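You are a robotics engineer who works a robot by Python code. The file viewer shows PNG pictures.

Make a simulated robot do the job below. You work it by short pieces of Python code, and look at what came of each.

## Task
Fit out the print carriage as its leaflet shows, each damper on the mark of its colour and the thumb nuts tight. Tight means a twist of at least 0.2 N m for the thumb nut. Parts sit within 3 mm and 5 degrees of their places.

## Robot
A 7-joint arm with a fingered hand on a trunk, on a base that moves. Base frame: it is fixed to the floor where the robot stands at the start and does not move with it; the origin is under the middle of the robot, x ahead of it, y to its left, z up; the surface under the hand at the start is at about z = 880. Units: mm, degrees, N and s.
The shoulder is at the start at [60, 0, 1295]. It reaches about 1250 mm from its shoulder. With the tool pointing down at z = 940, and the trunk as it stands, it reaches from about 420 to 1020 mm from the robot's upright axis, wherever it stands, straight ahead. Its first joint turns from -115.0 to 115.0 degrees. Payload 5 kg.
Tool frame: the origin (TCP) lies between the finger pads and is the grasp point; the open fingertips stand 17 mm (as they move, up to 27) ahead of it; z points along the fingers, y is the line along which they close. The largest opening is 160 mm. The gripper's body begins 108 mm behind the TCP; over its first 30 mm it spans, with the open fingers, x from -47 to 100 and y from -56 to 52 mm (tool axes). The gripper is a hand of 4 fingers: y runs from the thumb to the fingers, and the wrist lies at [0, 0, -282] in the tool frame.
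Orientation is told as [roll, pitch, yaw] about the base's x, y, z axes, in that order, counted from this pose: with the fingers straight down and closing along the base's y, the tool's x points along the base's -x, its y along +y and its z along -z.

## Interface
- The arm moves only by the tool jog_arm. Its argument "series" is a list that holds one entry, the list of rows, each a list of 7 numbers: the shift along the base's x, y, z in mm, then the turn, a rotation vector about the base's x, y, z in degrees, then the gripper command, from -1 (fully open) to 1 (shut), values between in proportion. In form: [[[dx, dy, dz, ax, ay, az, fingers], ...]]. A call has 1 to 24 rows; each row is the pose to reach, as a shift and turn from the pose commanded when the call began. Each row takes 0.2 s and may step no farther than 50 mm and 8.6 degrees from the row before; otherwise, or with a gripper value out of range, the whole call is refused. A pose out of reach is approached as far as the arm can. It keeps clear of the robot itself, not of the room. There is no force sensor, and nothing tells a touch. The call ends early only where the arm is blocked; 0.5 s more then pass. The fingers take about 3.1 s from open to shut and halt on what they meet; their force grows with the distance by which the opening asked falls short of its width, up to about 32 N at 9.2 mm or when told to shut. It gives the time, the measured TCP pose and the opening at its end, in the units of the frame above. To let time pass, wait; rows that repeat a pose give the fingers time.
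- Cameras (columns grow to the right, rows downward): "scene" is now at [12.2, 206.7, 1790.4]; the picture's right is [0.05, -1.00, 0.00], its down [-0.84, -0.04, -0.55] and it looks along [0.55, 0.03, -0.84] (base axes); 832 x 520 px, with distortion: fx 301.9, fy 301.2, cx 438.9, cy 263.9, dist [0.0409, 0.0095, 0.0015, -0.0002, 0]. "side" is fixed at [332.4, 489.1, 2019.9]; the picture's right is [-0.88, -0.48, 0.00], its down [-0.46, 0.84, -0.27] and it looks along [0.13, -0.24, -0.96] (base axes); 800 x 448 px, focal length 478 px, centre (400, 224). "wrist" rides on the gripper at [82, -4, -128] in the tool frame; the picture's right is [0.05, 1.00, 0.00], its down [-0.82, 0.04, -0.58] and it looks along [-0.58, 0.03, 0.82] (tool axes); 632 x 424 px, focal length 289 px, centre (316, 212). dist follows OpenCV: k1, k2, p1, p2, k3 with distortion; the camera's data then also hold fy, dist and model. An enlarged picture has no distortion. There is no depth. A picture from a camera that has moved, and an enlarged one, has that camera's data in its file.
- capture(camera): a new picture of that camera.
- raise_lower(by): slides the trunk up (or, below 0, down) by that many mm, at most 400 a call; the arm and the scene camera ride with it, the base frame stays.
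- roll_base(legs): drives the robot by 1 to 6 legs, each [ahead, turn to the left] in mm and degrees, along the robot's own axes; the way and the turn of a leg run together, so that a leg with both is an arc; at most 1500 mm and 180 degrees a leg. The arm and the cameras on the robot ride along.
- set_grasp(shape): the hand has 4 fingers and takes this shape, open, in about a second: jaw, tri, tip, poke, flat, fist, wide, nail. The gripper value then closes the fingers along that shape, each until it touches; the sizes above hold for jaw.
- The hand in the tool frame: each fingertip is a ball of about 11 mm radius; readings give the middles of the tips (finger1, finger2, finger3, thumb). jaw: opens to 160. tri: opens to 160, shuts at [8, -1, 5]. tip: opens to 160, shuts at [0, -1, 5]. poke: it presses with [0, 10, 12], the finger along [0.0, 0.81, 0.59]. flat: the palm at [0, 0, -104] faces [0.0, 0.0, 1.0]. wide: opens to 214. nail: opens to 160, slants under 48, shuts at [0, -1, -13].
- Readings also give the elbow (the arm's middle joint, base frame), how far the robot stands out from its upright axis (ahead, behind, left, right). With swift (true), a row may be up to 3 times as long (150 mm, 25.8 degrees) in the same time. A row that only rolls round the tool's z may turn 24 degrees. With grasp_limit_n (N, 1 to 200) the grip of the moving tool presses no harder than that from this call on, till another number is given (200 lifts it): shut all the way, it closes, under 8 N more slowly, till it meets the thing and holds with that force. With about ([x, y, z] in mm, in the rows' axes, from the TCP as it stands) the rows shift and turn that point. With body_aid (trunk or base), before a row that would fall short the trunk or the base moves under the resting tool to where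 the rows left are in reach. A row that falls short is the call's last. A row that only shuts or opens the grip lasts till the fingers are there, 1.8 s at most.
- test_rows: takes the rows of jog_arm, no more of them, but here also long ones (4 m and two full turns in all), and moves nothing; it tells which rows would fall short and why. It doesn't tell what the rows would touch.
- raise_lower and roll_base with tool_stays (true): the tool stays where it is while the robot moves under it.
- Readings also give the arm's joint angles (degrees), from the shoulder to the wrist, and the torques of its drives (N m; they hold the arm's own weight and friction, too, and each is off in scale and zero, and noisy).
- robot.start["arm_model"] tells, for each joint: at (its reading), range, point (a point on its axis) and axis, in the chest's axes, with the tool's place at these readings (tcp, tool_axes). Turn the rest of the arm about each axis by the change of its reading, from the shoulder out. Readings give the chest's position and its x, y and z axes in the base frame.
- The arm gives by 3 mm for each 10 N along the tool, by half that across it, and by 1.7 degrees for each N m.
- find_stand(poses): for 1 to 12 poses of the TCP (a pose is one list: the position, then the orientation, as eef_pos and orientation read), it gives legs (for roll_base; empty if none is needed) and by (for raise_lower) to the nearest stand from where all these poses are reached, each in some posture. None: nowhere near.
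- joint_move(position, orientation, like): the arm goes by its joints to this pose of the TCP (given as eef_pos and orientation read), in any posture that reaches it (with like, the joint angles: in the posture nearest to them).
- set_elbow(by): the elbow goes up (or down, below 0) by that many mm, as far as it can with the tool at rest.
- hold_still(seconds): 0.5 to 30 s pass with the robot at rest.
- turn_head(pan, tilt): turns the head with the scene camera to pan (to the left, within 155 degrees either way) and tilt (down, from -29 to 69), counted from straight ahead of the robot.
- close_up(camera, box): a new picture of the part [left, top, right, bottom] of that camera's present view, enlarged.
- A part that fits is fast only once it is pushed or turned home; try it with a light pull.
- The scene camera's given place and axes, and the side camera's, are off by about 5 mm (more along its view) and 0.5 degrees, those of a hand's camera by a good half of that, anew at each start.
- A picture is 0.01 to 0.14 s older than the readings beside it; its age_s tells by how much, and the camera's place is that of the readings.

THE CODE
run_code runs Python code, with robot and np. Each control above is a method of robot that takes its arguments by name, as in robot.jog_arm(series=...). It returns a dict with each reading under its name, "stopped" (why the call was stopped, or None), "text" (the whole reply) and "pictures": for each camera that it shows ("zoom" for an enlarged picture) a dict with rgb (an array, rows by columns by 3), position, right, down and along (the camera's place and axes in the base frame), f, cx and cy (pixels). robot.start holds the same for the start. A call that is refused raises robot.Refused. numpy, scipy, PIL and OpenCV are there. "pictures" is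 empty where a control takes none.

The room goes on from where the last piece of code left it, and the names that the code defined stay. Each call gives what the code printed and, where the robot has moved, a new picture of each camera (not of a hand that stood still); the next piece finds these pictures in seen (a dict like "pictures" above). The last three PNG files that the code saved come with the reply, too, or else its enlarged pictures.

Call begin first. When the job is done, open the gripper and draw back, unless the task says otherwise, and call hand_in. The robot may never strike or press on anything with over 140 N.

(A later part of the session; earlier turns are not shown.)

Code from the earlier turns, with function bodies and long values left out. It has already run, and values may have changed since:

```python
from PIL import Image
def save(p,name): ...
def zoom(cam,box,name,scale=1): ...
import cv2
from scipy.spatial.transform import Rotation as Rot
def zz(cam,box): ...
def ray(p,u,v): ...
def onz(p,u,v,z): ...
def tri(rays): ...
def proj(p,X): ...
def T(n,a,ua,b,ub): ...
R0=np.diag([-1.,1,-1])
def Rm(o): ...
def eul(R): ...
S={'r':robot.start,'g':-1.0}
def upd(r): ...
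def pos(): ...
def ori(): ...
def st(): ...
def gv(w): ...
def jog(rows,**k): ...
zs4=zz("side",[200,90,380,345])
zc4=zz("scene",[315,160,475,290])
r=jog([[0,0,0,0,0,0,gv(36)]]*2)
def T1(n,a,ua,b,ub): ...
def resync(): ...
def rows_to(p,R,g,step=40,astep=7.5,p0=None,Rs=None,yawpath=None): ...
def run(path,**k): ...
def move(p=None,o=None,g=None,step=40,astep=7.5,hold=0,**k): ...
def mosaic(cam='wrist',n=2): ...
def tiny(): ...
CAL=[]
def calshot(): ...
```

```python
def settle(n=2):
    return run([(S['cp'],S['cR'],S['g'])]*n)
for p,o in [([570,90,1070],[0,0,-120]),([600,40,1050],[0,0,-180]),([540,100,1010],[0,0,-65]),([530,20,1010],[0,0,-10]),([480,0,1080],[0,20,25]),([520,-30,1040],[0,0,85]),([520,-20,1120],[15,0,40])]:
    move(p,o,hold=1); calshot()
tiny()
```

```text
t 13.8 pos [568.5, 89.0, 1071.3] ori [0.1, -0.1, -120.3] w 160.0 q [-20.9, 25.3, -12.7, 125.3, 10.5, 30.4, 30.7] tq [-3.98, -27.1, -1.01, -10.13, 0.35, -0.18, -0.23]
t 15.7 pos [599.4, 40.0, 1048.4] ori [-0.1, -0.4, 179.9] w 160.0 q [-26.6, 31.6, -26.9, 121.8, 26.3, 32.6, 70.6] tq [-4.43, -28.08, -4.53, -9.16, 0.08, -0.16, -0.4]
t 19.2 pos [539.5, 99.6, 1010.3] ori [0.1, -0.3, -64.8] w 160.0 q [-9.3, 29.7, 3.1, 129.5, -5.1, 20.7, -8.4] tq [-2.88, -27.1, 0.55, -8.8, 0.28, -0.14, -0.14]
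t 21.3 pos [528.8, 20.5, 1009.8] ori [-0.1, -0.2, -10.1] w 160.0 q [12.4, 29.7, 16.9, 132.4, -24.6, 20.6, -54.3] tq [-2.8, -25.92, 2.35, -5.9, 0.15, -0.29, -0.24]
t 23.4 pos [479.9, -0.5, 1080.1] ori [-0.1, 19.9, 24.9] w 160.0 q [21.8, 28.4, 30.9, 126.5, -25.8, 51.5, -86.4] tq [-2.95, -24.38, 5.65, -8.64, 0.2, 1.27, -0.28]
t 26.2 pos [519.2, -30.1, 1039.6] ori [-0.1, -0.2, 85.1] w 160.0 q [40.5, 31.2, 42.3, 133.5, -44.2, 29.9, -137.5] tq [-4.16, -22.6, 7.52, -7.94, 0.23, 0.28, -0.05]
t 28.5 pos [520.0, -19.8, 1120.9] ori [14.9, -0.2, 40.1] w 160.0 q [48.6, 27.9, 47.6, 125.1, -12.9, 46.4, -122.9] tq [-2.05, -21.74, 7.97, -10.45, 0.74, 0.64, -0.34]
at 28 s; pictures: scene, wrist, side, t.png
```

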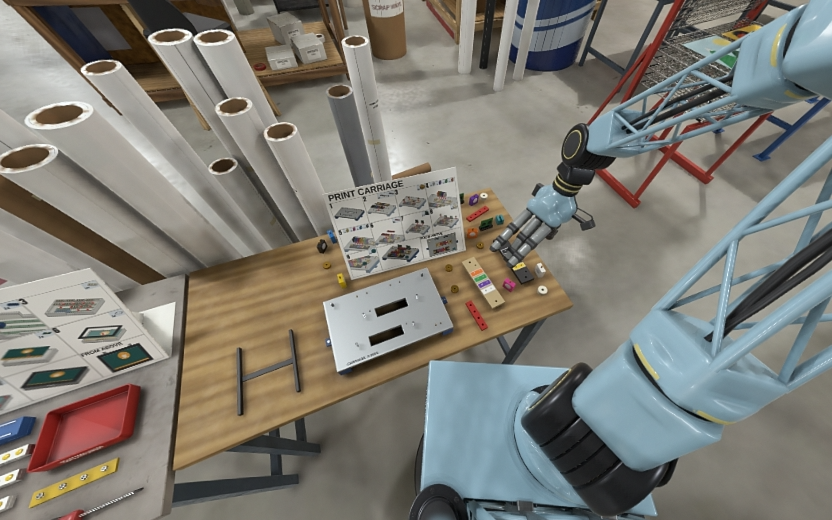

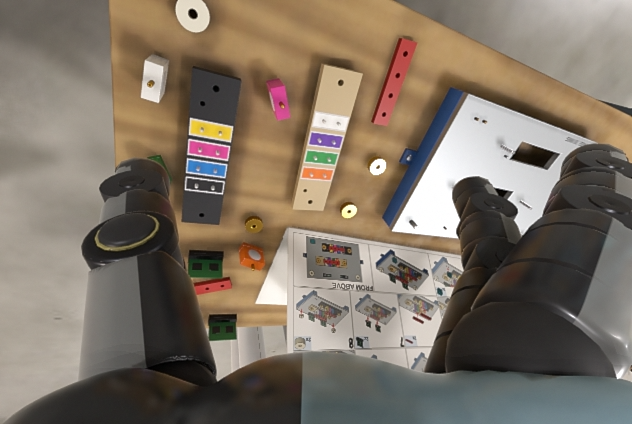

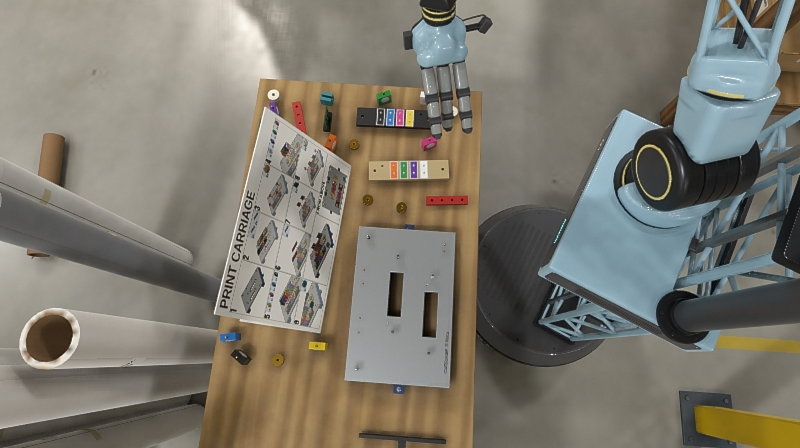

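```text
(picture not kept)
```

```python
def stitch(ms):
    n=int(round(len(ms)**.5))
    im=np.vstack([np.hstack([ms[j*n+i]['rgb'] for i in range(n)]) for j in range(n)])
    p=dict(ms[0]); p['rgb']=im; return p
for c in CAL:
    c['im']=stitch(c['ms'])
    p=c['im']; Rc=np.stack([p['right'],p['down'],p['along']],1)
    print(c['R'].T@(p['position']-c['p']), np.round((c['R'].T@Rc).T.ravel(),4).tolist())
def ortho(p,z,c,half,res,ang=0):
    # top view: picture up = direction ang, picture right = ang-90
    hw,hh=(half,half) if np.isscalar(half) else half
    a=np.radians(ang); up=np.array([np.cos(a),np.sin(a),0]); rt=np.array([np.sin(a),-np.cos(a),0])
    W=int(round(2*hw/res));H=int(round(2*hh/res))
    uu,vv=np.meshgrid(np.arange(W)+.5,np.arange(H)+.5)
    X=np.array([c[0],c[1],z])+((uu*res-hw)[...,None])*rt+((hh-vv*res)[...,None])*up
    uv=proj(p,X.reshape(-1,3)).reshape(H,W,2).astype(np.float32)-.5
    bad=((X-p['position'])@p['along'])<=1
    uv[bad]=-10
    return cv2.remap(p['rgb'],uv[...,0],uv[...,1],cv2.INTER_CUBIC),X,uv
oo=[ortho(c['im'],900,(560,60),220,0.5)[0] for c in CAL]
Image.fromarray(np.vstack([np.hstack(oo[:5]),np.hstack(oo[5:])])).resize((1760,704)).save('a.png')
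```

```text
[  81.38   -5.02 -127.63] [0.0508, 0.9987, -0.0035, -0.8158, 0.0395, -0.5768, -0.5759, 0.0321, 0.8169]
[  79.94   -5.29 -127.19] [0.0521, 0.9986, -0.0004, -0.816, 0.0424, -0.5765, -0.5757, 0.0304, 0.8171]
[  81.59   -4.59 -128.18] [0.0512, 0.9986, -0.0023, -0.8165, 0.0406, -0.5759, -0.5752, 0.0313, 0.8175]
[  80.82   -4.39 -127.85] [0.0509, 0.9988, 0.0014, -0.8155, 0.0423, -0.5771, -0.5764, 0.0283, 0.8167]
[  80.7    -4.17 -128.56] [0.0507, 0.9987, 0.0007, -0.8153, 0.0418, -0.5775, -0.5769, 0.0287, 0.8163]
[  80.66   -3.28 -128.43] [0.0492, 0.9987, -0.0003, -0.8144, 0.04, -0.5791, -0.5784, 0.0287, 0.8153]
[  82.17   -4.58 -127.68] [0.052, 0.9987, 0.0001, -0.8148, 0.0424, -0.5782, -0.5774, 0.03, 0.8159]
[  82.43   -4.3  -127.23] [0.0513, 0.9986, 0.0024, -0.8154, 0.0433, -0.5773, -0.5765, 0.0278, 0.8166]
[  81.08   -4.6  -127.48] [0.0519, 0.9986, -0.0028, -0.8172, 0.0409, -0.5749, -0.574, 0.0321, 0.8182]
[  82.83   -3.56 -127.8 ] [0.0516, 0.9986, 0.0001, -0.8154, 0.0423, -0.5773, -0.5766, 0.0297, 0.8166]
at 28 s; pictures: a.png
```

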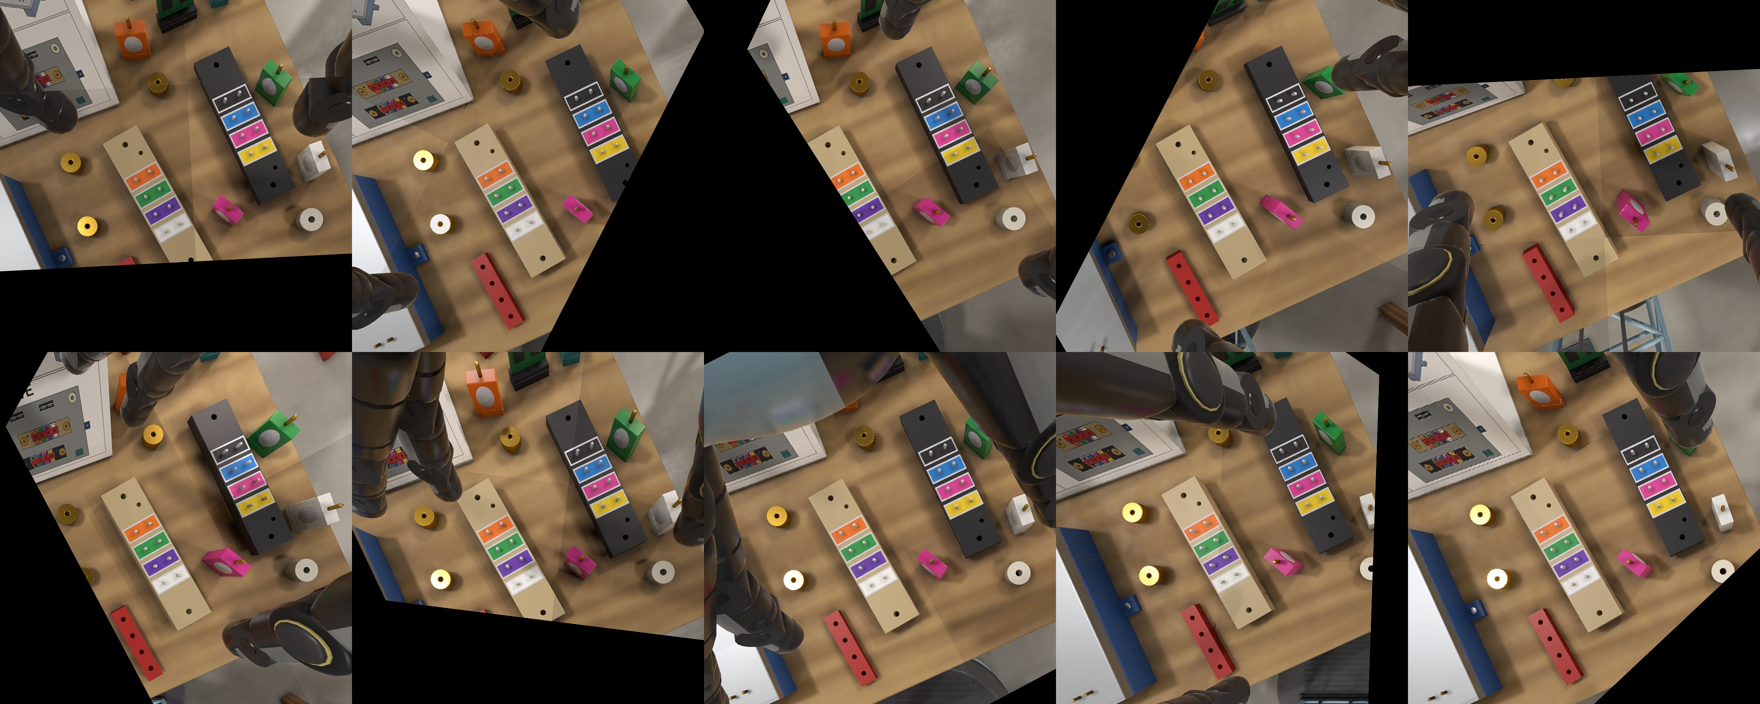

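```python
from scipy.optimize import least_squares
RES=0.4
def prep(p,z=900,c=(560,60),half=230):
    im,X,uv=ortho(p,z,c,half,RES)
    g=cv2.cvtColor(im,cv2.COLOR_RGB2GRAY).astype(np.float32)
    valid=(uv[...,0]>2)&(uv[...,1]>2)&(uv[...,0]<p['rgb'].shape[1]-3)&(uv[...,1]<p['rgb'].shape[0]-3)
    return g,X,uv,valid
OP=[prep(c['im']) for c in CAL]
ref=7
def track(refi,pts,hw=17,sr=22,thr=0.88):
    g0=OP[refi][0]; out=[]
    for (x,y) in pts:
        x=int(round(x));y=int(round(y))
        if min(x,y)<hw+sr+1 or max(x,y)>g0.shape[0]-hw-sr-2: continue
        t=g0[y-hw:y+hw+1,x-hw:x+hw+1]; obs={}
        for k,(g,X,uv,val) in enumerate(OP):
            if not val[y-hw-8:y+hw+9,x-hw-8:x+hw+9].all(): continue
            m=cv2.matchTemplate(g[y-hw-sr:y+hw+sr+1,x-hw-sr:x+hw+sr+1],t,cv2.TM_CCOEFF_NORMED)
            _,mx,_,(i,j)=cv2.minMaxLoc(m)
            if mx<thr or i in(0,2*sr) or j in (0,2*sr): continue
            di=0.5*(m[j,i-1]-m[j,i+1])/(m[j,i-1]-2*m[j,i]+m[j,i+1]); dj=0.5*(m[j-1,i]-m[j+1,i])/(m[j-1,i]-2*m[j,i]+m[j+1,i])
            xx=x+i-sr+di; yy=y+j-sr+dj
            Xw=np.array([560+230-(yy+.5)*RES,60+230-(xx+.5)*RES,900])
            obs[k]=proj(CAL[k]['im'],Xw)[0]
        if len(obs)>=5: out.append(obs)
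    return out
TR=[]
for refi in (7,9,3):
    g0,X,uv,val=OP[refi]
    pts=cv2.goodFeaturesToTrack(g0,300,0.01,14,mask=val.astype(np.uint8),blockSize=7)[:,0]
    TR+=track(refi,pts)
print(len(TR),[sum(k in t for t in TR) for k in range(len(CAL))])
P0=np.array([tri([ray(CAL[k]['im'],*uv) for k,uv in t.items()])[0] for t in TR])
keep=(P0[:,2]>875)&(P0[:,2]<915); TR=[t for t,k in zip(TR,keep) if k]; P0=P0[keep]; print(len(TR))
obs=np.array([(i,k,*uv) for i,t in enumerate(TR) for k,uv in t.items()])
oi=obs[:,0].astype(int); ok=obs[:,1].astype(int); ouv=obs[:,2:]
def camR(p): 
    u,_,vt=np.linalg.svd(np.stack([p['right'],p['down'],p['along']],1)); return u@vt
CR=np.array([camR(c['im']) for c in CAL]); CP=np.array([c['im']['position'] for c in CAL])
from scipy.sparse import lil_matrix
def ba(Rb,Pb,sp,sr,freef=False):
    n=len(Rb)
    def cams(x):
        dR=Rot.from_rotvec(x[3:6],degrees=True).as_matrix(); v=x[7:7+6*n].reshape(n,6)
        R=Rot.from_rotvec(v[:,3:],degrees=True).as_matrix()@Rb@dR
        return R,Pb+Rb@x[:3]+v[:,:3],v
    def f(x):
        R,P,v=cams(x); X=x[7+6*n:].reshape(-1,3)
        Y=np.einsum('nji,nj->ni',R[ok],X[oi]-P[ok])
        e=(Y[:,:2]/Y[:,2:]*577.9*(1+x[6]*freef)+[632,424]-ouv)/0.5
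        e=e/np.sqrt(np.sqrt(1+(e**2).sum(1,keepdims=True)/2))
        return np.r_[e.ravel(),(v[:,:3]/sp).ravel(),(v[:,3:]/sr).ravel(),x[:3]/4,x[3:6]/.5,x[6]*10]
    x0=np.r_[np.zeros(7+6*n),P0.ravel()]
    J=lil_matrix((len(f(x0)),len(x0)),dtype=int)
    for m,(i,k) in enumerate(zip(oi,ok)):
        J[2*m:2*m+2,:7]=1;J[2*m:2*m+2,7+6*k:13+6*k]=1;J[2*m:2*m+2,7+6*n+3*i:10+6*n+3*i]=1
    J[2*len(oi):,:7+6*n]=1
    from scipy.optimize._numdiff import approx_derivative,group_columns
    from scipy.sparse.linalg import spsolve
    import scipy.sparse as sps
    grp=group_columns(J); x=x0
    for it in range(25):
        Jx=approx_derivative(f,x,method='2-point',abs_step=1e-5,sparsity=(J,grp)); r=f(x)
        x=x-spsolve((Jx.T@Jx+1e-6*sps.eye(len(x))).tocsc(),Jx.T@r)*0.8
    r=f(x); R,P,v=cams(x)
    print('cost',(r**2).sum(),'med px',np.median(np.abs(r[:2*len(oi)]))*.5,'mount',x[:7]); print(v)
    return x,R,P
x1,R1,P1=ba(CR,CP,0.7,0.12)
tc=np.mean([c['R'].T@(c['im']['position']-c['p']) for c in CAL],0)
Rtc=Rot.from_matrix([c['R'].T@camR(c['im']) for c in CAL]).mean().as_matrix()
x2,R2,P2=ba(np.array([c['R']@Rtc for c in CAL]),np.array([c['p']+c['R']@tc for c in CAL]),0.7,0.12)
x3,R3,P3=ba(np.array([c['cR']@Rtc for c in CAL]),np.array([c['cp']+c['cR']@tc for c in CAL]),0.7,0.12)
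```

```text
312 [277, 273, 168, 198, 201, 176, 245, 296, 272, 292]
311
cost 6144.047565980032 med px 0.10031795651281866 mount [ 1.29  2.55 -5.27 -0.07  0.02 -0.08  0.  ]
[[-0.08  0.34  0.91 -0.11 -0.    0.06]
 [-1.28 -0.04  0.01 -0.06 -0.07 -0.12]
 [-0.18 -0.74 -0.6   0.05 -0.07 -0.01]
 [ 1.05 -0.53  0.09  0.1   0.06 -0.09]
 [ 1.21  0.43 -0.31 -0.1   0.11  0.19]
 [-1.39  0.14  0.07  0.09  0.01  0.04]
 [ 0.1  -0.72 -0.25  0.1  -0.01  0.  ]
 [ 0.59 -0.07 -0.48  0.09 -0.05  0.03]
 [-0.5   0.52  1.15 -0.03 -0.   -0.05]
 [ 0.5   0.7  -0.58 -0.05 -0.03 -0.1 ]]
cost 6138.60302486525 med px 0.0979083907290991 mount [ 0.97  1.06 -3.24 -0.06  0.1  -0.18  0.  ]
[[-0.09  0.01  0.76  0.04  0.03  0.03]
 [-0.    0.72 -0.67 -0.08 -0.07 -0.06]
 [-0.25 -0.34 -0.29  0.15 -0.11 -0.01]
 [ 0.79 -0.7   0.04  0.12  0.15 -0.1 ]
 [ 0.78  0.37  0.36 -0.05  0.17  0.17]
 [-0.19  0.22  0.61 -0.03 -0.05 -0.06]
 [-0.65 -0.62 -0.42  0.07 -0.06  0.05]
 [ 0.33 -0.13 -0.76 -0.05 -0.13  0.11]
 [-0.27  0.6   0.7  -0.15  0.13 -0.01]
 [-0.44 -0.13 -0.31 -0.08 -0.02 -0.07]]
cost 6190.240048180591 med px 0.09845893819715482 mount [ 1.56  1.16 -4.5  -0.23 -0.08 -0.04  0.  ]
[[ 0.8  -0.38 -0.63  0.01  0.09  0.09]
 [-0.83  0.44 -0.87 -0.21 -0.02 -0.1 ]
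 [-0.31  0.35  0.59  0.21  0.06 -0.34]
 [ 0.26 -1.27  1.42  0.06  0.01 -0.34]
 [ 1.14  0.57 -1.19 -0.01  0.29  0.14]
 [-0.42  0.13  0.76 -0.09 -0.23  0.19]
 [-1.07  0.08 -0.61  0.04 -0.08  0.02]
 [ 0.67 -0.57 -0.44 -0.04 -0.08  0.07]
 [-0.3   0.61  0.32 -0.11  0.06  0.15]
 [ 0.08  0.07  0.66 -0.03 -0.14  0.13]]
at 28 s; pictures: none, as the robot has not moved
```

```python
PC=np.array([385,381.5]); PA=24.5
def PW(u,v,z):
    a=np.radians(PA); return np.array([PC[0]+u*np.sin(a)+v*np.cos(a),PC[1]-u*np.cos(a)+v*np.sin(a),z])
def WP(X):
    a=np.radians(PA); d=np.array(X)[...,:2]-PC
    return np.stack([d@[np.sin(a),-np.cos(a)],d@[np.cos(a),np.sin(a)],np.array(X)[...,2]],-1)
def calshot(n=3):
    ms=mosaic('wrist',n); CAL.append(dict(p=pos(),R=Rm(ori()),cp=S['cp'].copy(),cR=S['cR'].copy(),ms=ms)); st()
move([480,180,1120],[0,0,70])
for p,o in [(PW(60,-10,1080),[0,0,114.5]),(PW(-30,0,1030),[0,0,114.5]),(PW(-60,-40,1060),[0,0,24.5]),(PW(70,-40,1060),[0,0,24.5]),(PW(-40,-10,1070),[0,0,-65.5]),(PW(50,-10,1030),[0,0,-65.5])]:
    move(p,o,hold=1); calshot()
tiny()
```

```text
t 31.8 pos [399.5, 319.5, 1077.7] ori [0.0, -0.1, 114.6] w 160.0 q [2.9, 31.4, 54.4, 132.0, -44.5, 37.3, -119.4] tq [-3.62, -23.12, 10.95, -8.92, 0.36, 0.1, -0.48]
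t 33.1 pos [372.7, 409.3, 1029.7] ori [0.0, -0.1, 114.5] w 160.0 q [-13.8, 38.9, 47.0, 126.0, -50.6, 36.4, -106.5] tq [-2.72, -27.47, 11.06, -6.87, 0.33, 0.02, -0.42]
t 35.9 pos [322.3, 420.8, 1059.7] ori [-0.1, -0.4, 24.3] w 160.0 q [-33.3, 27.1, 28.7, 128.5, -26.8, 29.7, -31.3] tq [-3.43, -24.92, 4.79, -9.94, 0.49, -0.18, -0.5]
t 37.3 pos [377.4, 298.6, 1060.4] ori [0.1, -0.2, 24.5] w 160.0 q [-17.2, 22.7, 29.3, 136.6, -26.4, 25.4, -45.7] tq [-2.91, -21.45, 3.46, -8.58, 0.18, -0.09, -0.34]
t 40.3 pos [357.7, 413.5, 1072.4] ori [0.1, -0.4, -65.5] w 160.0 q [-48.3, 24.4, 6.9, 126.1, -6.3, 29.8, 35.6] tq [-2.56, -25.2, 2.16, -10.71, 0.06, -0.32, -0.24]
t 41.6 pos [396.3, 331.1, 1029.2] ori [0.1, -0.3, -65.4] w 160.0 q [-39.5, 26.4, 5.8, 132.0, -7.6, 21.9, 27.3] tq [-4.49, -25.06, 1.24, -7.94, 0.21, 0.01, -0.31]
at 42 s; pictures: scene, wrist, side, t.png
```

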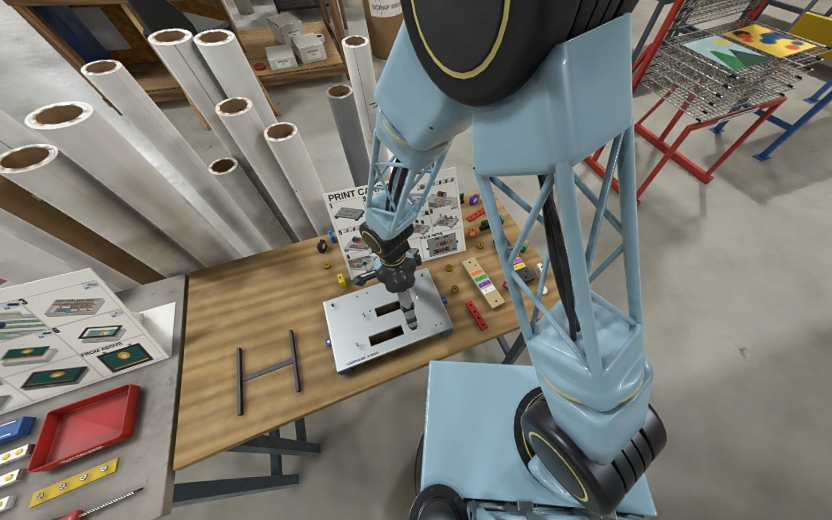

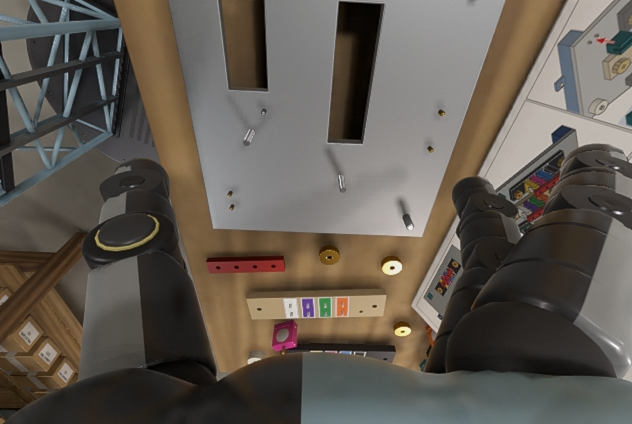

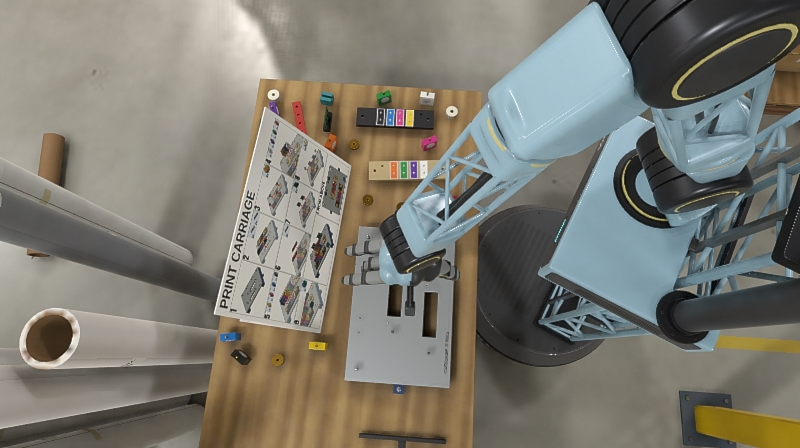

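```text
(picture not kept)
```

```python
def mkcam(p,R,P):
    q=dict(p); q['position']=np.array(P); q['right'],q['down'],q['along']=R[:,0],R[:,1],R[:,2]; return q
MT=np.array([1.0,1.5,-3.5]); MR=np.array([-0.06,0.06,-0.13])
def fuse(im,p,R):
    Ra=camR(im); Rb=R@Rtc
    Rn=Rot.from_matrix([Ra,Rb]).mean().as_matrix(); Pn=(np.array(im['position'])+p+R@tc)/2
    return Rn,Pn
def truecam(im,p,R):
    Rn,Pn=fuse(im,p,R)
    return mkcam(im,Rn@Rot.from_rotvec(MR,degrees=True).as_matrix(),Pn+Rn@MT)
for c in CAL:
    c['im']=stitch(c['ms']); c['cam']=truecam(c['im'],c['p'],c['R'])
oo=[ortho(c['cam'],928,PC,(190,130),0.6,PA)[0] for c in CAL[10:]]
Image.fromarray(np.vstack([np.hstack(oo[:2]),np.hstack(oo[2:4]),np.hstack(oo[4:])])).save('a.png')
print(np.mean(x2[7+60:].reshape(-1,3)[:,2]),np.histogram(x2[7+60:].reshape(-1,3)[:,2],bins=np.arange(880,915,1))[0])
```

```text
896.8289512061052 [  1   0   1   0   0   0   1   2   0   2  31  27   3   7   3   8  17 145   5   8   4   7  12   8   2   0   2   1   2   3   1   1   1   0]
at 42 s; pictures: a.png
```

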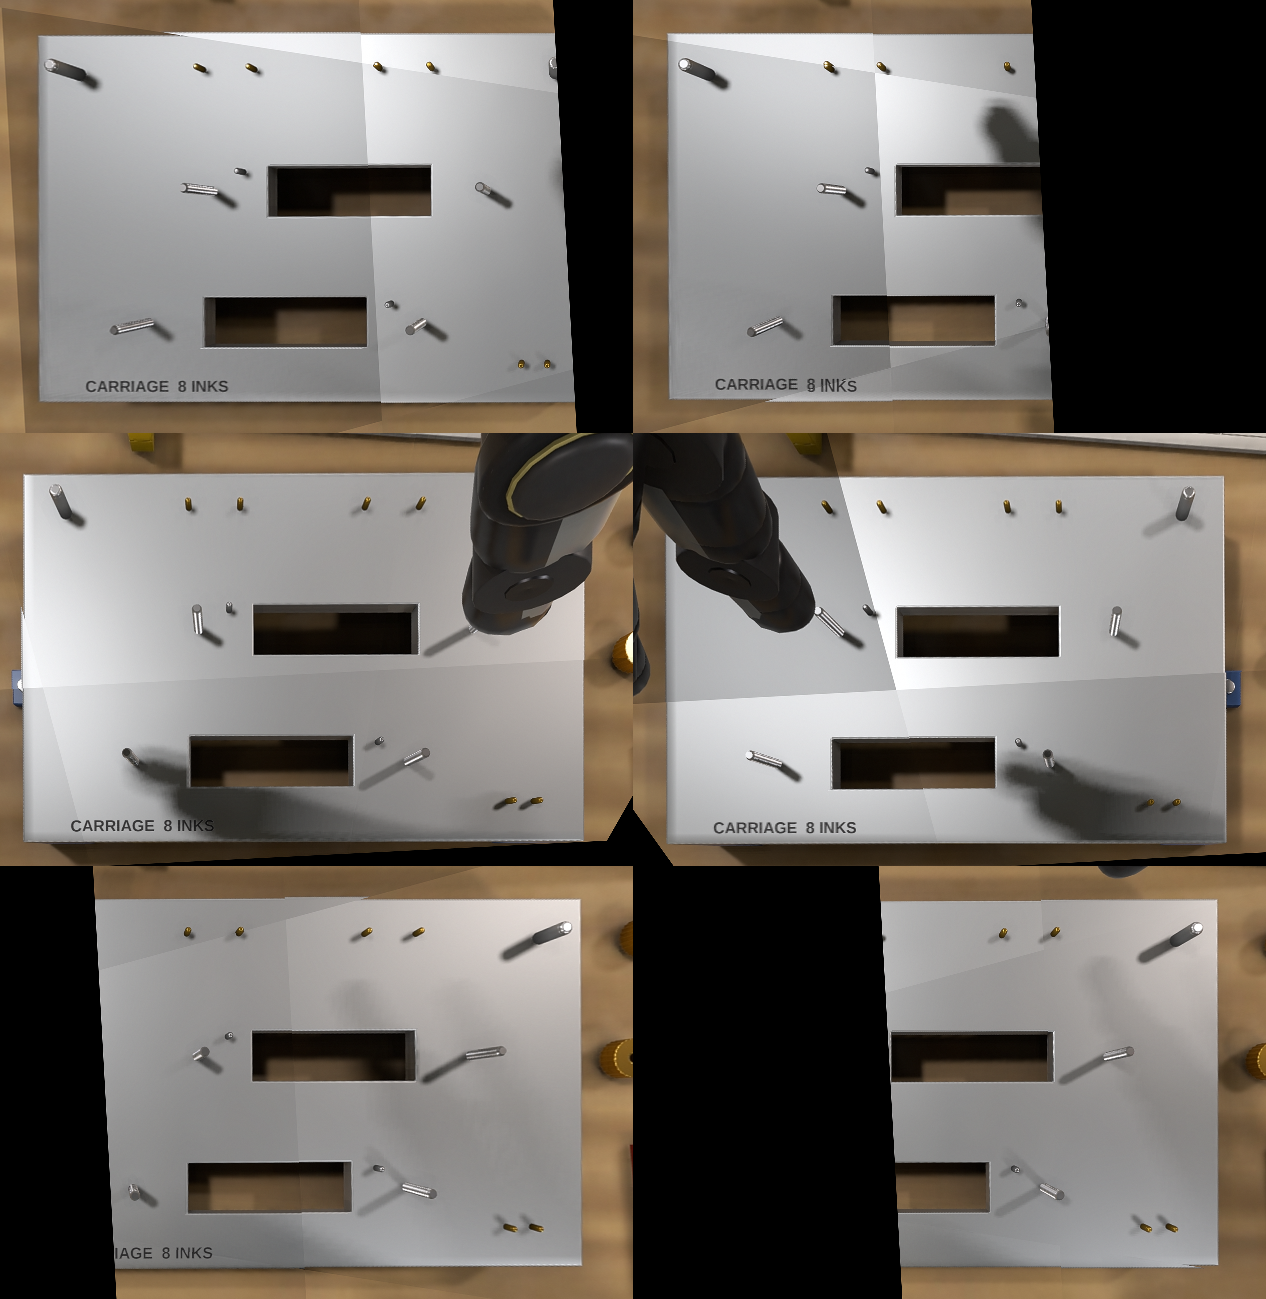

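```python
def stitch(ms,k=None):
    n=int(round(len(ms)**.5)); k=k or n
    f=288.95*k; W,H=632*k,424*k; cx,cy=316*k,212*k
    out=np.zeros((H,W,3),np.uint8)
    for m in ms:
        s=m['f']/f
        M=np.array([[s,0,m['cx']-s*cx+.5*s-.5],[0,s,m['cy']-s*cy+.5*s-.5]])
        w=cv2.warpAffine(m['rgb'],M,(W,H),flags=cv2.INTER_CUBIC|cv2.WARP_INVERSE_MAP,borderMode=cv2.BORDER_REPLICATE)
        mk=cv2.warpAffine(np.ones(m['rgb'].shape[:2],np.uint8),M,(W,H),flags=cv2.INTER_NEAREST|cv2.WARP_INVERSE_MAP)
        mk=cv2.dilate(mk,np.ones((3,3),np.uint8))>0
        out[mk]=w[mk]
    p=dict(ms[0]); p.update(rgb=out,f=f,cx=cx,cy=cy); return p
print([(m['f'],m['cx'],m['cy'],m['rgb'].shape) for m in CAL[10]['ms'][:4]])
for c in CAL[10:]:
    c['im']=stitch(c['ms']); c['cam']=truecam(c['im'],c['p'],c['R'])
for z in (920,921,922,923):
    oo=[ortho(c['cam'],z,PC,(190,130),0.5,PA)[0].astype(float) for c in CAL[10:]]
    g=[cv2.GaussianBlur(o.mean(2),(0,0),1.5) for o in oo]
    e=[np.hypot(*np.gradient(np.log(x+20)))[150:480,200:560] for x in g]
    print(z,np.mean([np.corrcoef(e[0].ravel(),e[k].ravel())[0,1] for k in (2,4)]))
oo=[ortho(c['cam'],921,PC,(190,130),0.3,PA)[0].astype(float) for c in (CAL[10],CAL[12],CAL[14],CAL[13])]
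w=[(o.sum(2,keepdims=True)>0)*1. for o in oo]
Image.fromarray((sum(oo)/np.maximum(sum(w),1)).astype(np.uint8)).save('a.png')
```

```text
[(865.4, 946.5, 635.0, (424, 632, 3)), (868.8, 316.0, 637.5, (424, 632, 3)), (865.4, -314.5, 635.0, (424, 632, 3)), (862.7, 943.5, 212.0, (424, 632, 3))]
920 0.5458218181012047
921 0.49031944185887727
922 0.43784765410055404
923 0.392118207644965
at 42 s; pictures: a.png
```

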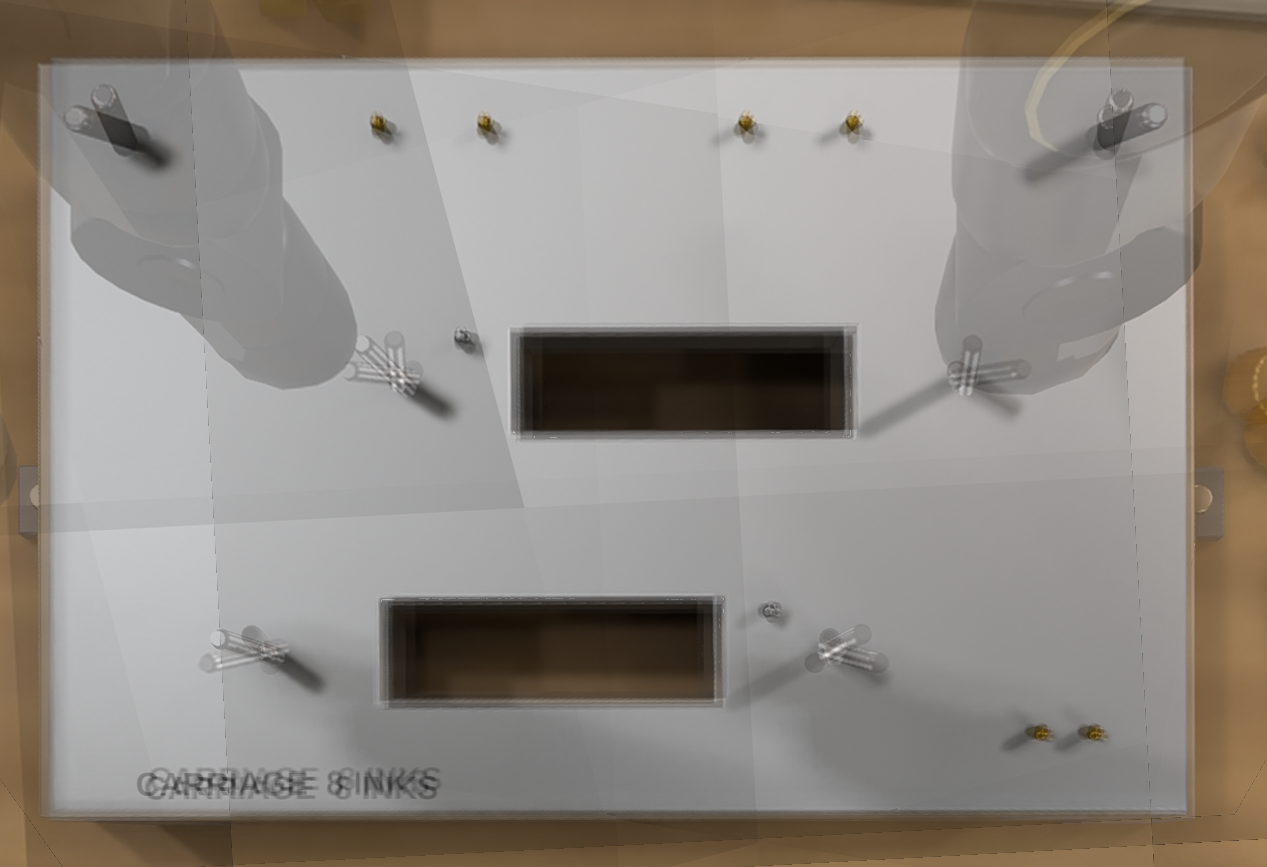

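```python
from scipy.ndimage import map_coordinates
def rect_edges(cu,cv,w,h,z,inward=False,ds=3.,margin=1.5,n=None):
    # points, tangents, wall normals (towards free space) of a level rectangle in a local frame
    P=[];Tn=[];N=[]
    for k,(nx,ny) in enumerate(((1,0),(-1,0),(0,1),(0,-1))):
        L=h if nx else w
        m=(n[0] if ny else n[1]) if n else max(2,int(L/ds))
        for s in np.linspace(-L/2+margin,L/2-margin,m):
            P.append((cu+nx*w/2+abs(ny)*s,cv+ny*h/2+abs(nx)*s,z));Tn.append((abs(ny),abs(nx),0));N.append((-nx,-ny,0) if inward else (nx,ny,0))
    return np.array(P,float),np.array(Tn,float),np.array(N,float)
def circ_edges(cu,cv,r,z,inward=False,n=24):
    a=np.arange(n)*2*np.pi/n; N=np.stack([np.cos(a),np.sin(a),0*a],1)
    return np.array([cu,cv,z])+r*N,np.stack([-N[:,1],N[:,0],0*a],1),(-N if inward else N)
def cat(*E): return tuple(np.vstack([e[i] for e in E]) for i in range(3))
def xf(E,R,t): return E[0]@R.T+t,E[1]@R.T,E[2]@R.T
def Rz(a): return Rot.from_euler('z',a,degrees=True).as_matrix()
def limg(p):
    if 'L' not in p: p['L']=cv2.GaussianBlur(np.log(p['rgb'].astype(np.float32)+25),(0,0),0.9)
    return p['L']
def search(p,E,rad,occl=True,minc=0.03):
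    P,Tn,N=E; L=limg(p); H,W=L.shape[:2]
    uv=proj(p,P); t=proj(p,P+Tn*.1)-uv; t/=np.linalg.norm(t,axis=1,keepdims=True)+1e-12; nn=np.stack([-t[:,1],t[:,0]],1)
    dep=(P-p['position'])@p['along']; sc=p['f']/np.maximum(dep,1)
    rp=np.maximum(rad*sc,2.0); R=int(np.ceil(min(rp.max(),80)))+1; s=np.arange(-R,R+.01,.5)
    acc=0
    for o in (-1.5,0,1.5):
        xy=uv[:,None]+nn[:,None]*s[None,:,None]+t[:,None]*o-.5
        acc=acc+np.stack([map_coordinates(L[...,c],[xy[...,1],xy[...,0]],order=1,mode='nearest') for c in range(3)],-1)/3
    G=np.linalg.norm(np.gradient(acc,axis=1),axis=2)*2
    Gw=G*np.exp(-.5*(s[None]/rp[:,None])**2)*(np.abs(s[None])<=rp[:,None])
    lm=np.zeros_like(G,bool); lm[:,1:-1]=(G[:,1:-1]>=G[:,:-2])&(G[:,1:-1]>G[:,2:])
    j=np.clip(np.argmax(Gw*lm,1),1,len(s)-2); i=np.arange(len(P))
    a,b,c=G[i,j-1],G[i,j],G[i,j+1]; d=s[j]+.5*np.clip(.5*(a-c)/(a-2*b+c-1e-9),-1,1)
    good=(b>minc)&((Gw*lm).max(1)>0)&(dep>20)&(uv[:,0]>3)&(uv[:,1]>3)&(uv[:,0]<W-3)&(uv[:,1]<H-3)
    if occl: good&=(((p['position']-P)*N).sum(1)<=1e-6)
    return good,uv+nn*d[:,None],nn,sc
def edgefit(cams,model,x0,sig,rads=(3,2,1,.6),occl=True,camsig=None,verbose=True,minc=0.03):
    # model(x)->edges in the base frame; sig: prior sigmas; camsig=(mm,deg) frees each view
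    x0=np.array(x0,float); sig=np.array(sig,float); n=len(x0); m=len(cams) if camsig else 0
    x=np.r_[x0,np.zeros(6*m)]
    for c in cams: limg(c)
    def cs(x):
        if not m: return cams
        return [mkcam(c,Rot.from_rotvec(x[n+6*k+3:n+6*k+6],degrees=True).as_matrix()@camR(c),c['position']+x[n+6*k:n+6*k+3]) for k,c in enumerate(cams)]
    ps=np.r_[sig,np.tile([camsig[0]]*3+[camsig[1]]*3,m)] if m else sig
    xp=x.copy()
    for it,rad in enumerate(rads):
        E=model(x[:n]); oc=occl if np.isscalar(occl) else occl[it]
        M=[search(c,E,rad,oc,minc) for c in cs(x)]
        def res(x):
            P=model(x[:n])[0]
            return np.concatenate([((proj(c,P[g])-q[g])*nn[g]).sum(1)/sc[g] for c,(g,q,nn,sc) in zip(cs(x),M)])
        s0=max(0.12,rad/4)
        def f(x):
            e=res(x)/s0
            return np.r_[np.sign(e)*np.sqrt(np.log1p(e**2))*(s0/0.25)**0*0.7,(x-xp)/ps]
        x=least_squares(f,x,x_scale=np.minimum(ps,1),max_nfev=25).x
    e=res(x)
    info=dict(n=len(e),med=float(np.median(np.abs(e))) if len(e) else 9,inl=float(np.mean(np.abs(e)<.3)) if len(e) else 0,M=M,cams=cs(x),dc=x[n:].reshape(-1,6))
    if verbose: print('fit',x[:n],'n',info['n'],'med %.2f inl %.2f'%(info['med'],info['inl']))
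    return x[:n],info
def plate_model(x):
    cx,cy,z,a,W,H,u1,v1,u2,v2,w,h=x
    E=cat(rect_edges(0,0,W,H,0,n=(50,34)),rect_edges(u1,v1,w,h,0,True,n=(24,10)),rect_edges(u2,v2,w,h,0,True,n=(24,10)))
    return xf(E,Rz(a-90),np.array([cx,cy,z]))
c0=PW(-5,-1.5,0)
xp,inf=edgefit([c['cam'] for c in CAL[10:]],plate_model,[c0[0],c0[1],917,24.5,346,227,20,17,-20,-64,102,32],[10,10,10,2,9,9,9,9,9,9,9,9],rads=(5,3,2,1,.6),camsig=(.45,.07))
print(inf['dc'])
```

```text
fit [382.75 385.97 917.03  24.6  349.36 229.21  19.95  16.97 -20.02 -65.1  100.77  31.43] n 981 med 0.04 inl 0.98
[[ 0.08  0.29 -0.02  0.06  0.07  0.04]
 [ 0.05  0.17 -0.08  0.06  0.11 -0.  ]
 [-0.   -1.16 -0.04  0.06  0.02 -0.03]
 [-0.09 -0.06  0.46  0.1  -0.1  -0.03]
 [-0.03  0.2  -0.61 -0.06 -0.07 -0.05]
 [-0.01  0.56  0.29 -0.03 -0.04 -0.  ]]
at 42 s; pictures: none, as the robot has not moved
```

```python
PC=xp[:2].copy(); PZ=xp[2]; PA=xp[3]; PLG=xp[4:].copy()
PCAMS=inf['cams']
def crop(p,X,half,out=200,marks=None,col=(255,0,0)):
    uv=proj(p,X)[0]; sc=p['f']/((np.array(X)-p['position'])@p['along']); h=half*sc; s=2*h/out
    M=np.array([[s,0,uv[0]-h+.5*s-.5],[0,s,uv[1]-h+.5*s-.5]])
    im=cv2.warpAffine(p['rgb'],M,(out,out),flags=cv2.INTER_CUBIC|cv2.WARP_INVERSE_MAP)
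    if marks is not None:
        for q in (proj(p,marks)-(uv-h))/s:
            if np.all(np.abs(q)<5000): cv2.circle(im,(int(q[0]*16-8),int(q[1]*16-8)),12,col,-1,cv2.LINE_AA,4)
    return im
def grid(ims,n):
    ims=list(ims)
    while len(ims)%n: ims.append(np.zeros_like(ims[0]))
    return np.vstack([np.hstack(ims[i:i+n]) for i in range(0,len(ims),n)])
def show(im,name='a.png'): Image.fromarray(np.ascontiguousarray(im)).save(name)
def cyl_sil(c,r,z0,z1,cam,n=8):
    d=np.array(c[:2])-cam['position'][:2]; d=d/np.linalg.norm(d); t=np.array([-d[1],d[0],0])
    P=np.array([np.array([c[0],c[1],z])+s*r*t for s in(-1,1) for z in np.linspace(z0,z1,n)])
    return P,np.tile([0,0,1.],(2*n,1)),np.zeros((2*n,3))
PIN={'sBL':(-64,17,3,22),'sBR':(104,17,3,22),'sFL':(-104,-65,3,22),'sFR':(64,-65,3,22),'kB':(-46,28,2,7),'kF':(46,-53,2,7),
 'aL':(-149,89,4,22),'aR':(149,89,4,22),'b1':(-71,92,2,7),'b2':(-39,92,2,7),'b3':(39,92,2,7),'b4':(71,92,2,7),'c1':(127,-90,2,7),'c2':(143,-90,2,7)}
ims=[]
for k in ['sBL','sFR','kB','aR','b2','c1']:
    u,v,r,h=PIN[k]
    mk=np.vstack([circ_edges(*PW(u,v,0)[:2],r,z,n=12)[0] for z in (PZ,PZ+h)])
    ims+=[crop(c,PW(u,v,PZ+h/2),16 if h>10 else 8,200,mk) for c in PCAMS]
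show(grid(ims,6))
```

```text
at 42 s; pictures: a.png
```

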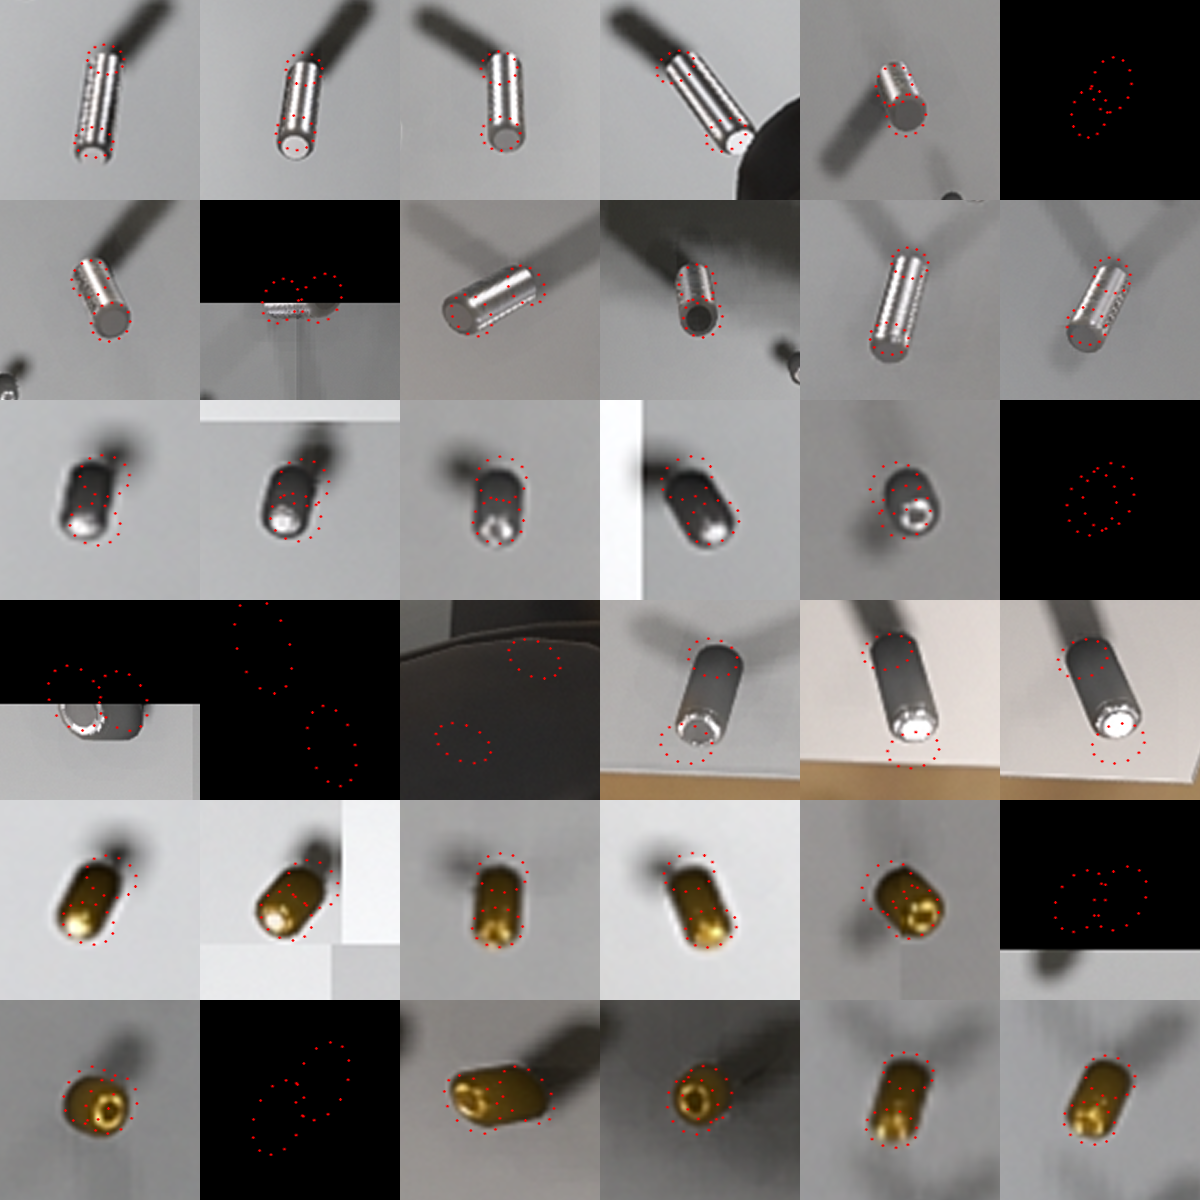

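```python
def silfit(cams,c,r,z0,z1,rads=(1.2,.8,.5)):
    x=np.array([c[0],c[1],r])
    for rad in rads:
        M=[search(cm,cyl_sil(x[:2],x[2],z0,z1,cm),rad,False) for cm in cams]
        def f(y): return np.r_[np.concatenate([((proj(cm,cyl_sil(y[:2],y[2],z0,z1,cm)[0][g])-q[g])*nn[g]).sum(1)/sc[g] for cm,(g,q,nn,sc) in zip(cams,M)]),(y-x)*.01]
        x=least_squares(f,x,loss='cauchy',f_scale=.15).x
    return x,np.median(np.abs(f(x)))
for k,(u,v,r,h) in PIN.items():
    x,e=silfit(PCAMS,PW(u,v,0),r,PZ+1,PZ+(5 if h<10 else 15))
    print(k,WP([x[0],x[1],0])[:2],round(x[2],2),round(e,2))
HC=[c['cam'] for c in CAL[:10]]
def head_model(x):
    cx,cy,z,a,L,W,s,r,ku,kv,kr=x
    E=cat(rect_edges(0,0,L,W,0,n=(40,12)),circ_edges(s,0,r,0,True),circ_edges(-s,0,r,0,True),circ_edges(ku,kv,kr,0,True,16))
    return xf(E,Rz(a),np.array([cx,cy,z]))
oo=[ortho(CAL[k]['cam'],897.4,(575,30),(150,130),0.3,114.5)[0] for k in (7,)]
show(oo[0])
```

```text
sBL [-64.28  16.61] 2.43 0.11
sBR [104.47  17.05] 2.73 0.18
sFL [-104.36  -65.05] 2.62 0.07
sFR [ 64.15 -64.98] 2.11 0.1
kB [-45.92  28.82] 1.88 0.09
kF [ 45.68 -52.93] 1.94 0.09
aL [-147.78   89.81] 3.81 0.05
aR [146.2   91.01] 1.91 0.09
b1 [-70.84  92.64] 1.83 0.04
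b2 [-38.95  92.63] 1.82 0.08
b3 [38.92 92.64] 1.79 0.1
b4 [70.89 92.59] 1.83 0.05
c1 [127.2  -90.15] 1.84 0.07
c2 [143.25 -90.18] 1.86 0.06
at 42 s; pictures: a.png
```

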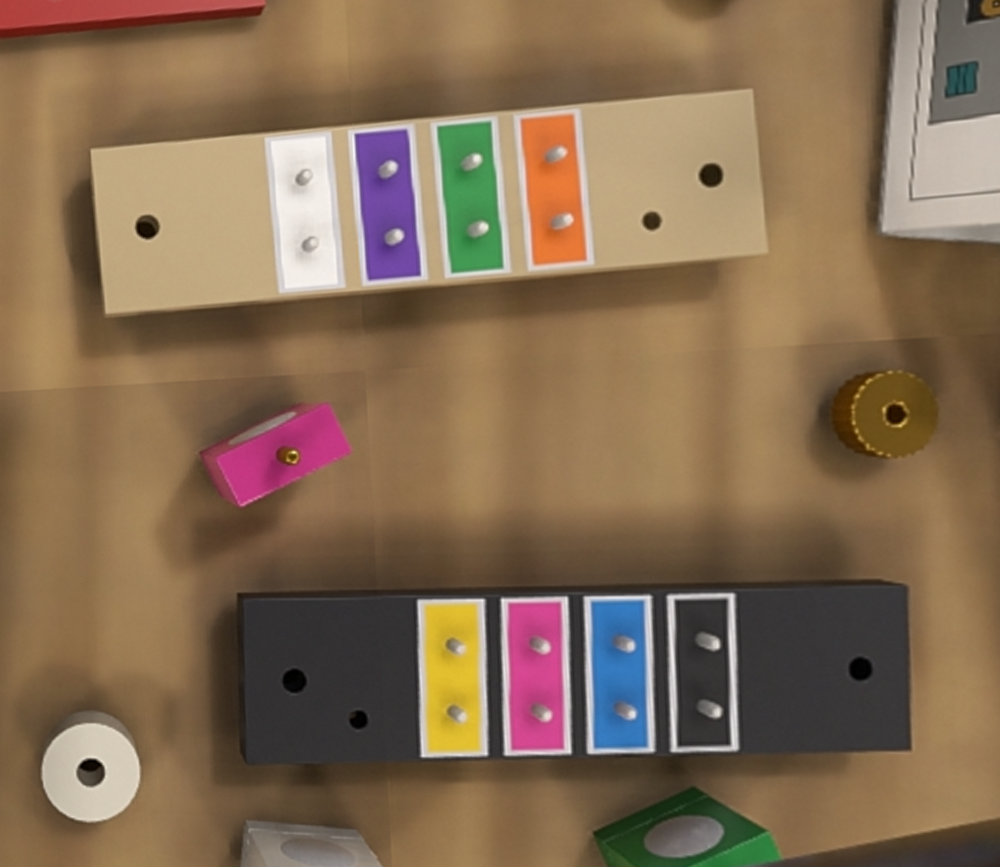

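```python
def marks(z=0,w=20.5,h=47):
    return cat(*[rect_edges(u,0,w,h,z,n=(4,10)) for u in (-37.5,-12.5,12.5,37.5)])
def flat(E): return E[0],E[1],E[2]*0
def head_model(x):
    cx,cy,z,a,L,W,s,r,ku,kv,kr=x
    E=cat(rect_edges(0,0,L,W,0,n=(40,12)),flat(circ_edges(s,0,r,0,True)),flat(circ_edges(-s,0,r,0,True)),flat(circ_edges(ku,kv,kr,0,True,16)))
    return xf(E,Rz(a),np.array([cx,cy,z]))
def opix(u,v,c=(575,30),half=(150,130),res=.3,ang=114.5):
    a=np.radians(ang); return np.array(c)+(u*res-half[0])*np.array([np.sin(a),-np.cos(a)])+(half[1]-v*res)*np.array([np.cos(a),np.sin(a)])
ct=opix(429,201); cb=opix(577,674)
def both(x): return cat(head_model(x[:11]),head_model(x[11:]))
xh,inf=edgefit(HC,both,[*ct,897.4,29.8,199,50,84.7,3.6,66,-12,2.8,*cb,897.4,25.7,199,50,84.7,3.6,-66,-12,2.8],[5,5,5,2,3,3,2,1,2,2,1]*2,rads=(3,2,1,.6),camsig=(.45,.07))
HC2=inf['cams']; print(inf['dc'])
ims=[]
for k,o in ((6,0),(6,11),(4,0),(5,0),(5,11),(8,11)):
    x=xh[o:o+11]; c=HC2[k]
    Rr=Rz(x[3]); cs=[np.array([x[0],x[1],x[2]])+Rr@[sx*100,sy*25,0] for sx in(-1,1) for sy in(-1,1)]
    X=min(cs,key=lambda q:np.linalg.norm(q[:2]-c['position'][:2]))
    mk=np.array([X-[0,0,d] for d in range(0,21,2)])
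    ims.append(crop(c,X-[0,0,7],22,330,mk))
show(grid(ims,3))
```

```text
fit [527.58  84.54 898.44  29.8  198.91  49.61  84.63   3.38  65.71 -11.95   2.58 626.71 -25.79 898.41  25.72 198.82  47.46  84.61   3.32 -65.69 -11.96
   2.56] n 2400 med 0.07 inl 0.90
[[ 0.05  0.23  0.84 -0.01  0.05  0.05]
 [-0.11 -0.09 -0.05  0.    0.04 -0.08]
 [-0.07  0.03 -0.53  0.03 -0.08 -0.03]
 [ 0.04  0.03 -0.4  -0.02 -0.05 -0.08]
 [ 0.35 -0.25  0.28  0.    0.04  0.13]
 [-0.69  0.18  0.43  0.05 -0.04 -0.04]
 [-0.3  -0.22 -0.37  0.07 -0.06 -0.01]
 [ 0.69 -0.02 -0.54  0.06 -0.08  0.07]
 [-0.35  0.18  0.63  0.04  0.08  0.  ]
 [ 0.38 -0.08 -0.32 -0.01  0.03 -0.06]]
at 42 s; pictures: a.png
```

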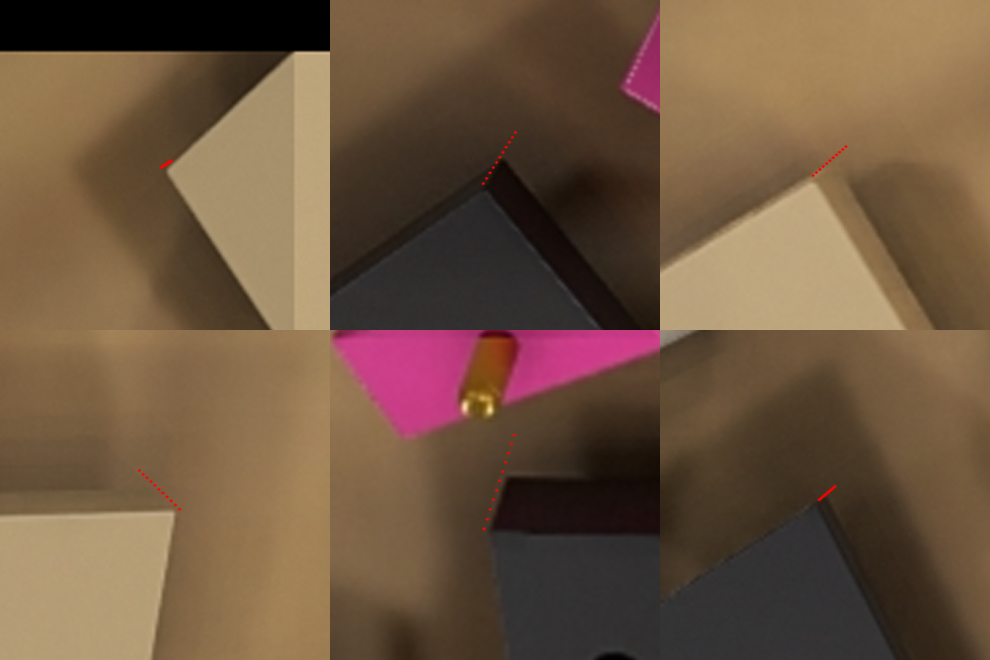

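```python
def toolcam(im):
    return mkcam(im,Rtc@Rot.from_rotvec(MR,degrees=True).as_matrix(),tc+Rtc@MT)
def ball_sil(c,r,cam,n=36):
    d=np.array(c)-cam['position']; D=np.linalg.norm(d); d/=D
    a=np.cross(d,[0,1,0.01]);a/=np.linalg.norm(a);b=np.cross(d,a); t=np.arange(n)*2*np.pi/n
    N=np.cos(t)[:,None]*a+np.sin(t)[:,None]*b
    return np.array(c)-d*r*r/D+N*r*np.sqrt(1-r*r/D/D),-np.sin(t)[:,None]*a+np.cos(t)[:,None]*b,N*0
move(PW(60,-10,1060),hold=1)
FT=[]; ims=[]
for w in (120,50,20):
    move(g=gv(w),hold=2); im=stitch(mosaic('wrist',4)); cam=toolcam(im); ft=np.array(S['r']['fingertips']); FT.append((cam,ft)); print(ft[[1,3]].ravel(),S['r']['gripper_width'])
    ims+=[crop(cam,ft[i],24,380,ball_sil(ft[i],11,cam)[0]) for i in (3,1)]
show(grid(ims[0::2]+ims[1::2],3)); print(tc+Rtc@MT)
```

```text
[ -0.1  70.2   5.9  -0.3 -73.2   3.7] 119.2
[ -0.4  35.1   5.5  -0.2 -38.    4.3] 50.3
[  0.2  19.9   5.6   0.6 -23.5   4.2] 20.6
[  82.2    -3.42 -131.53]
at 48 s; pictures: scene, wrist, side, a.png
```

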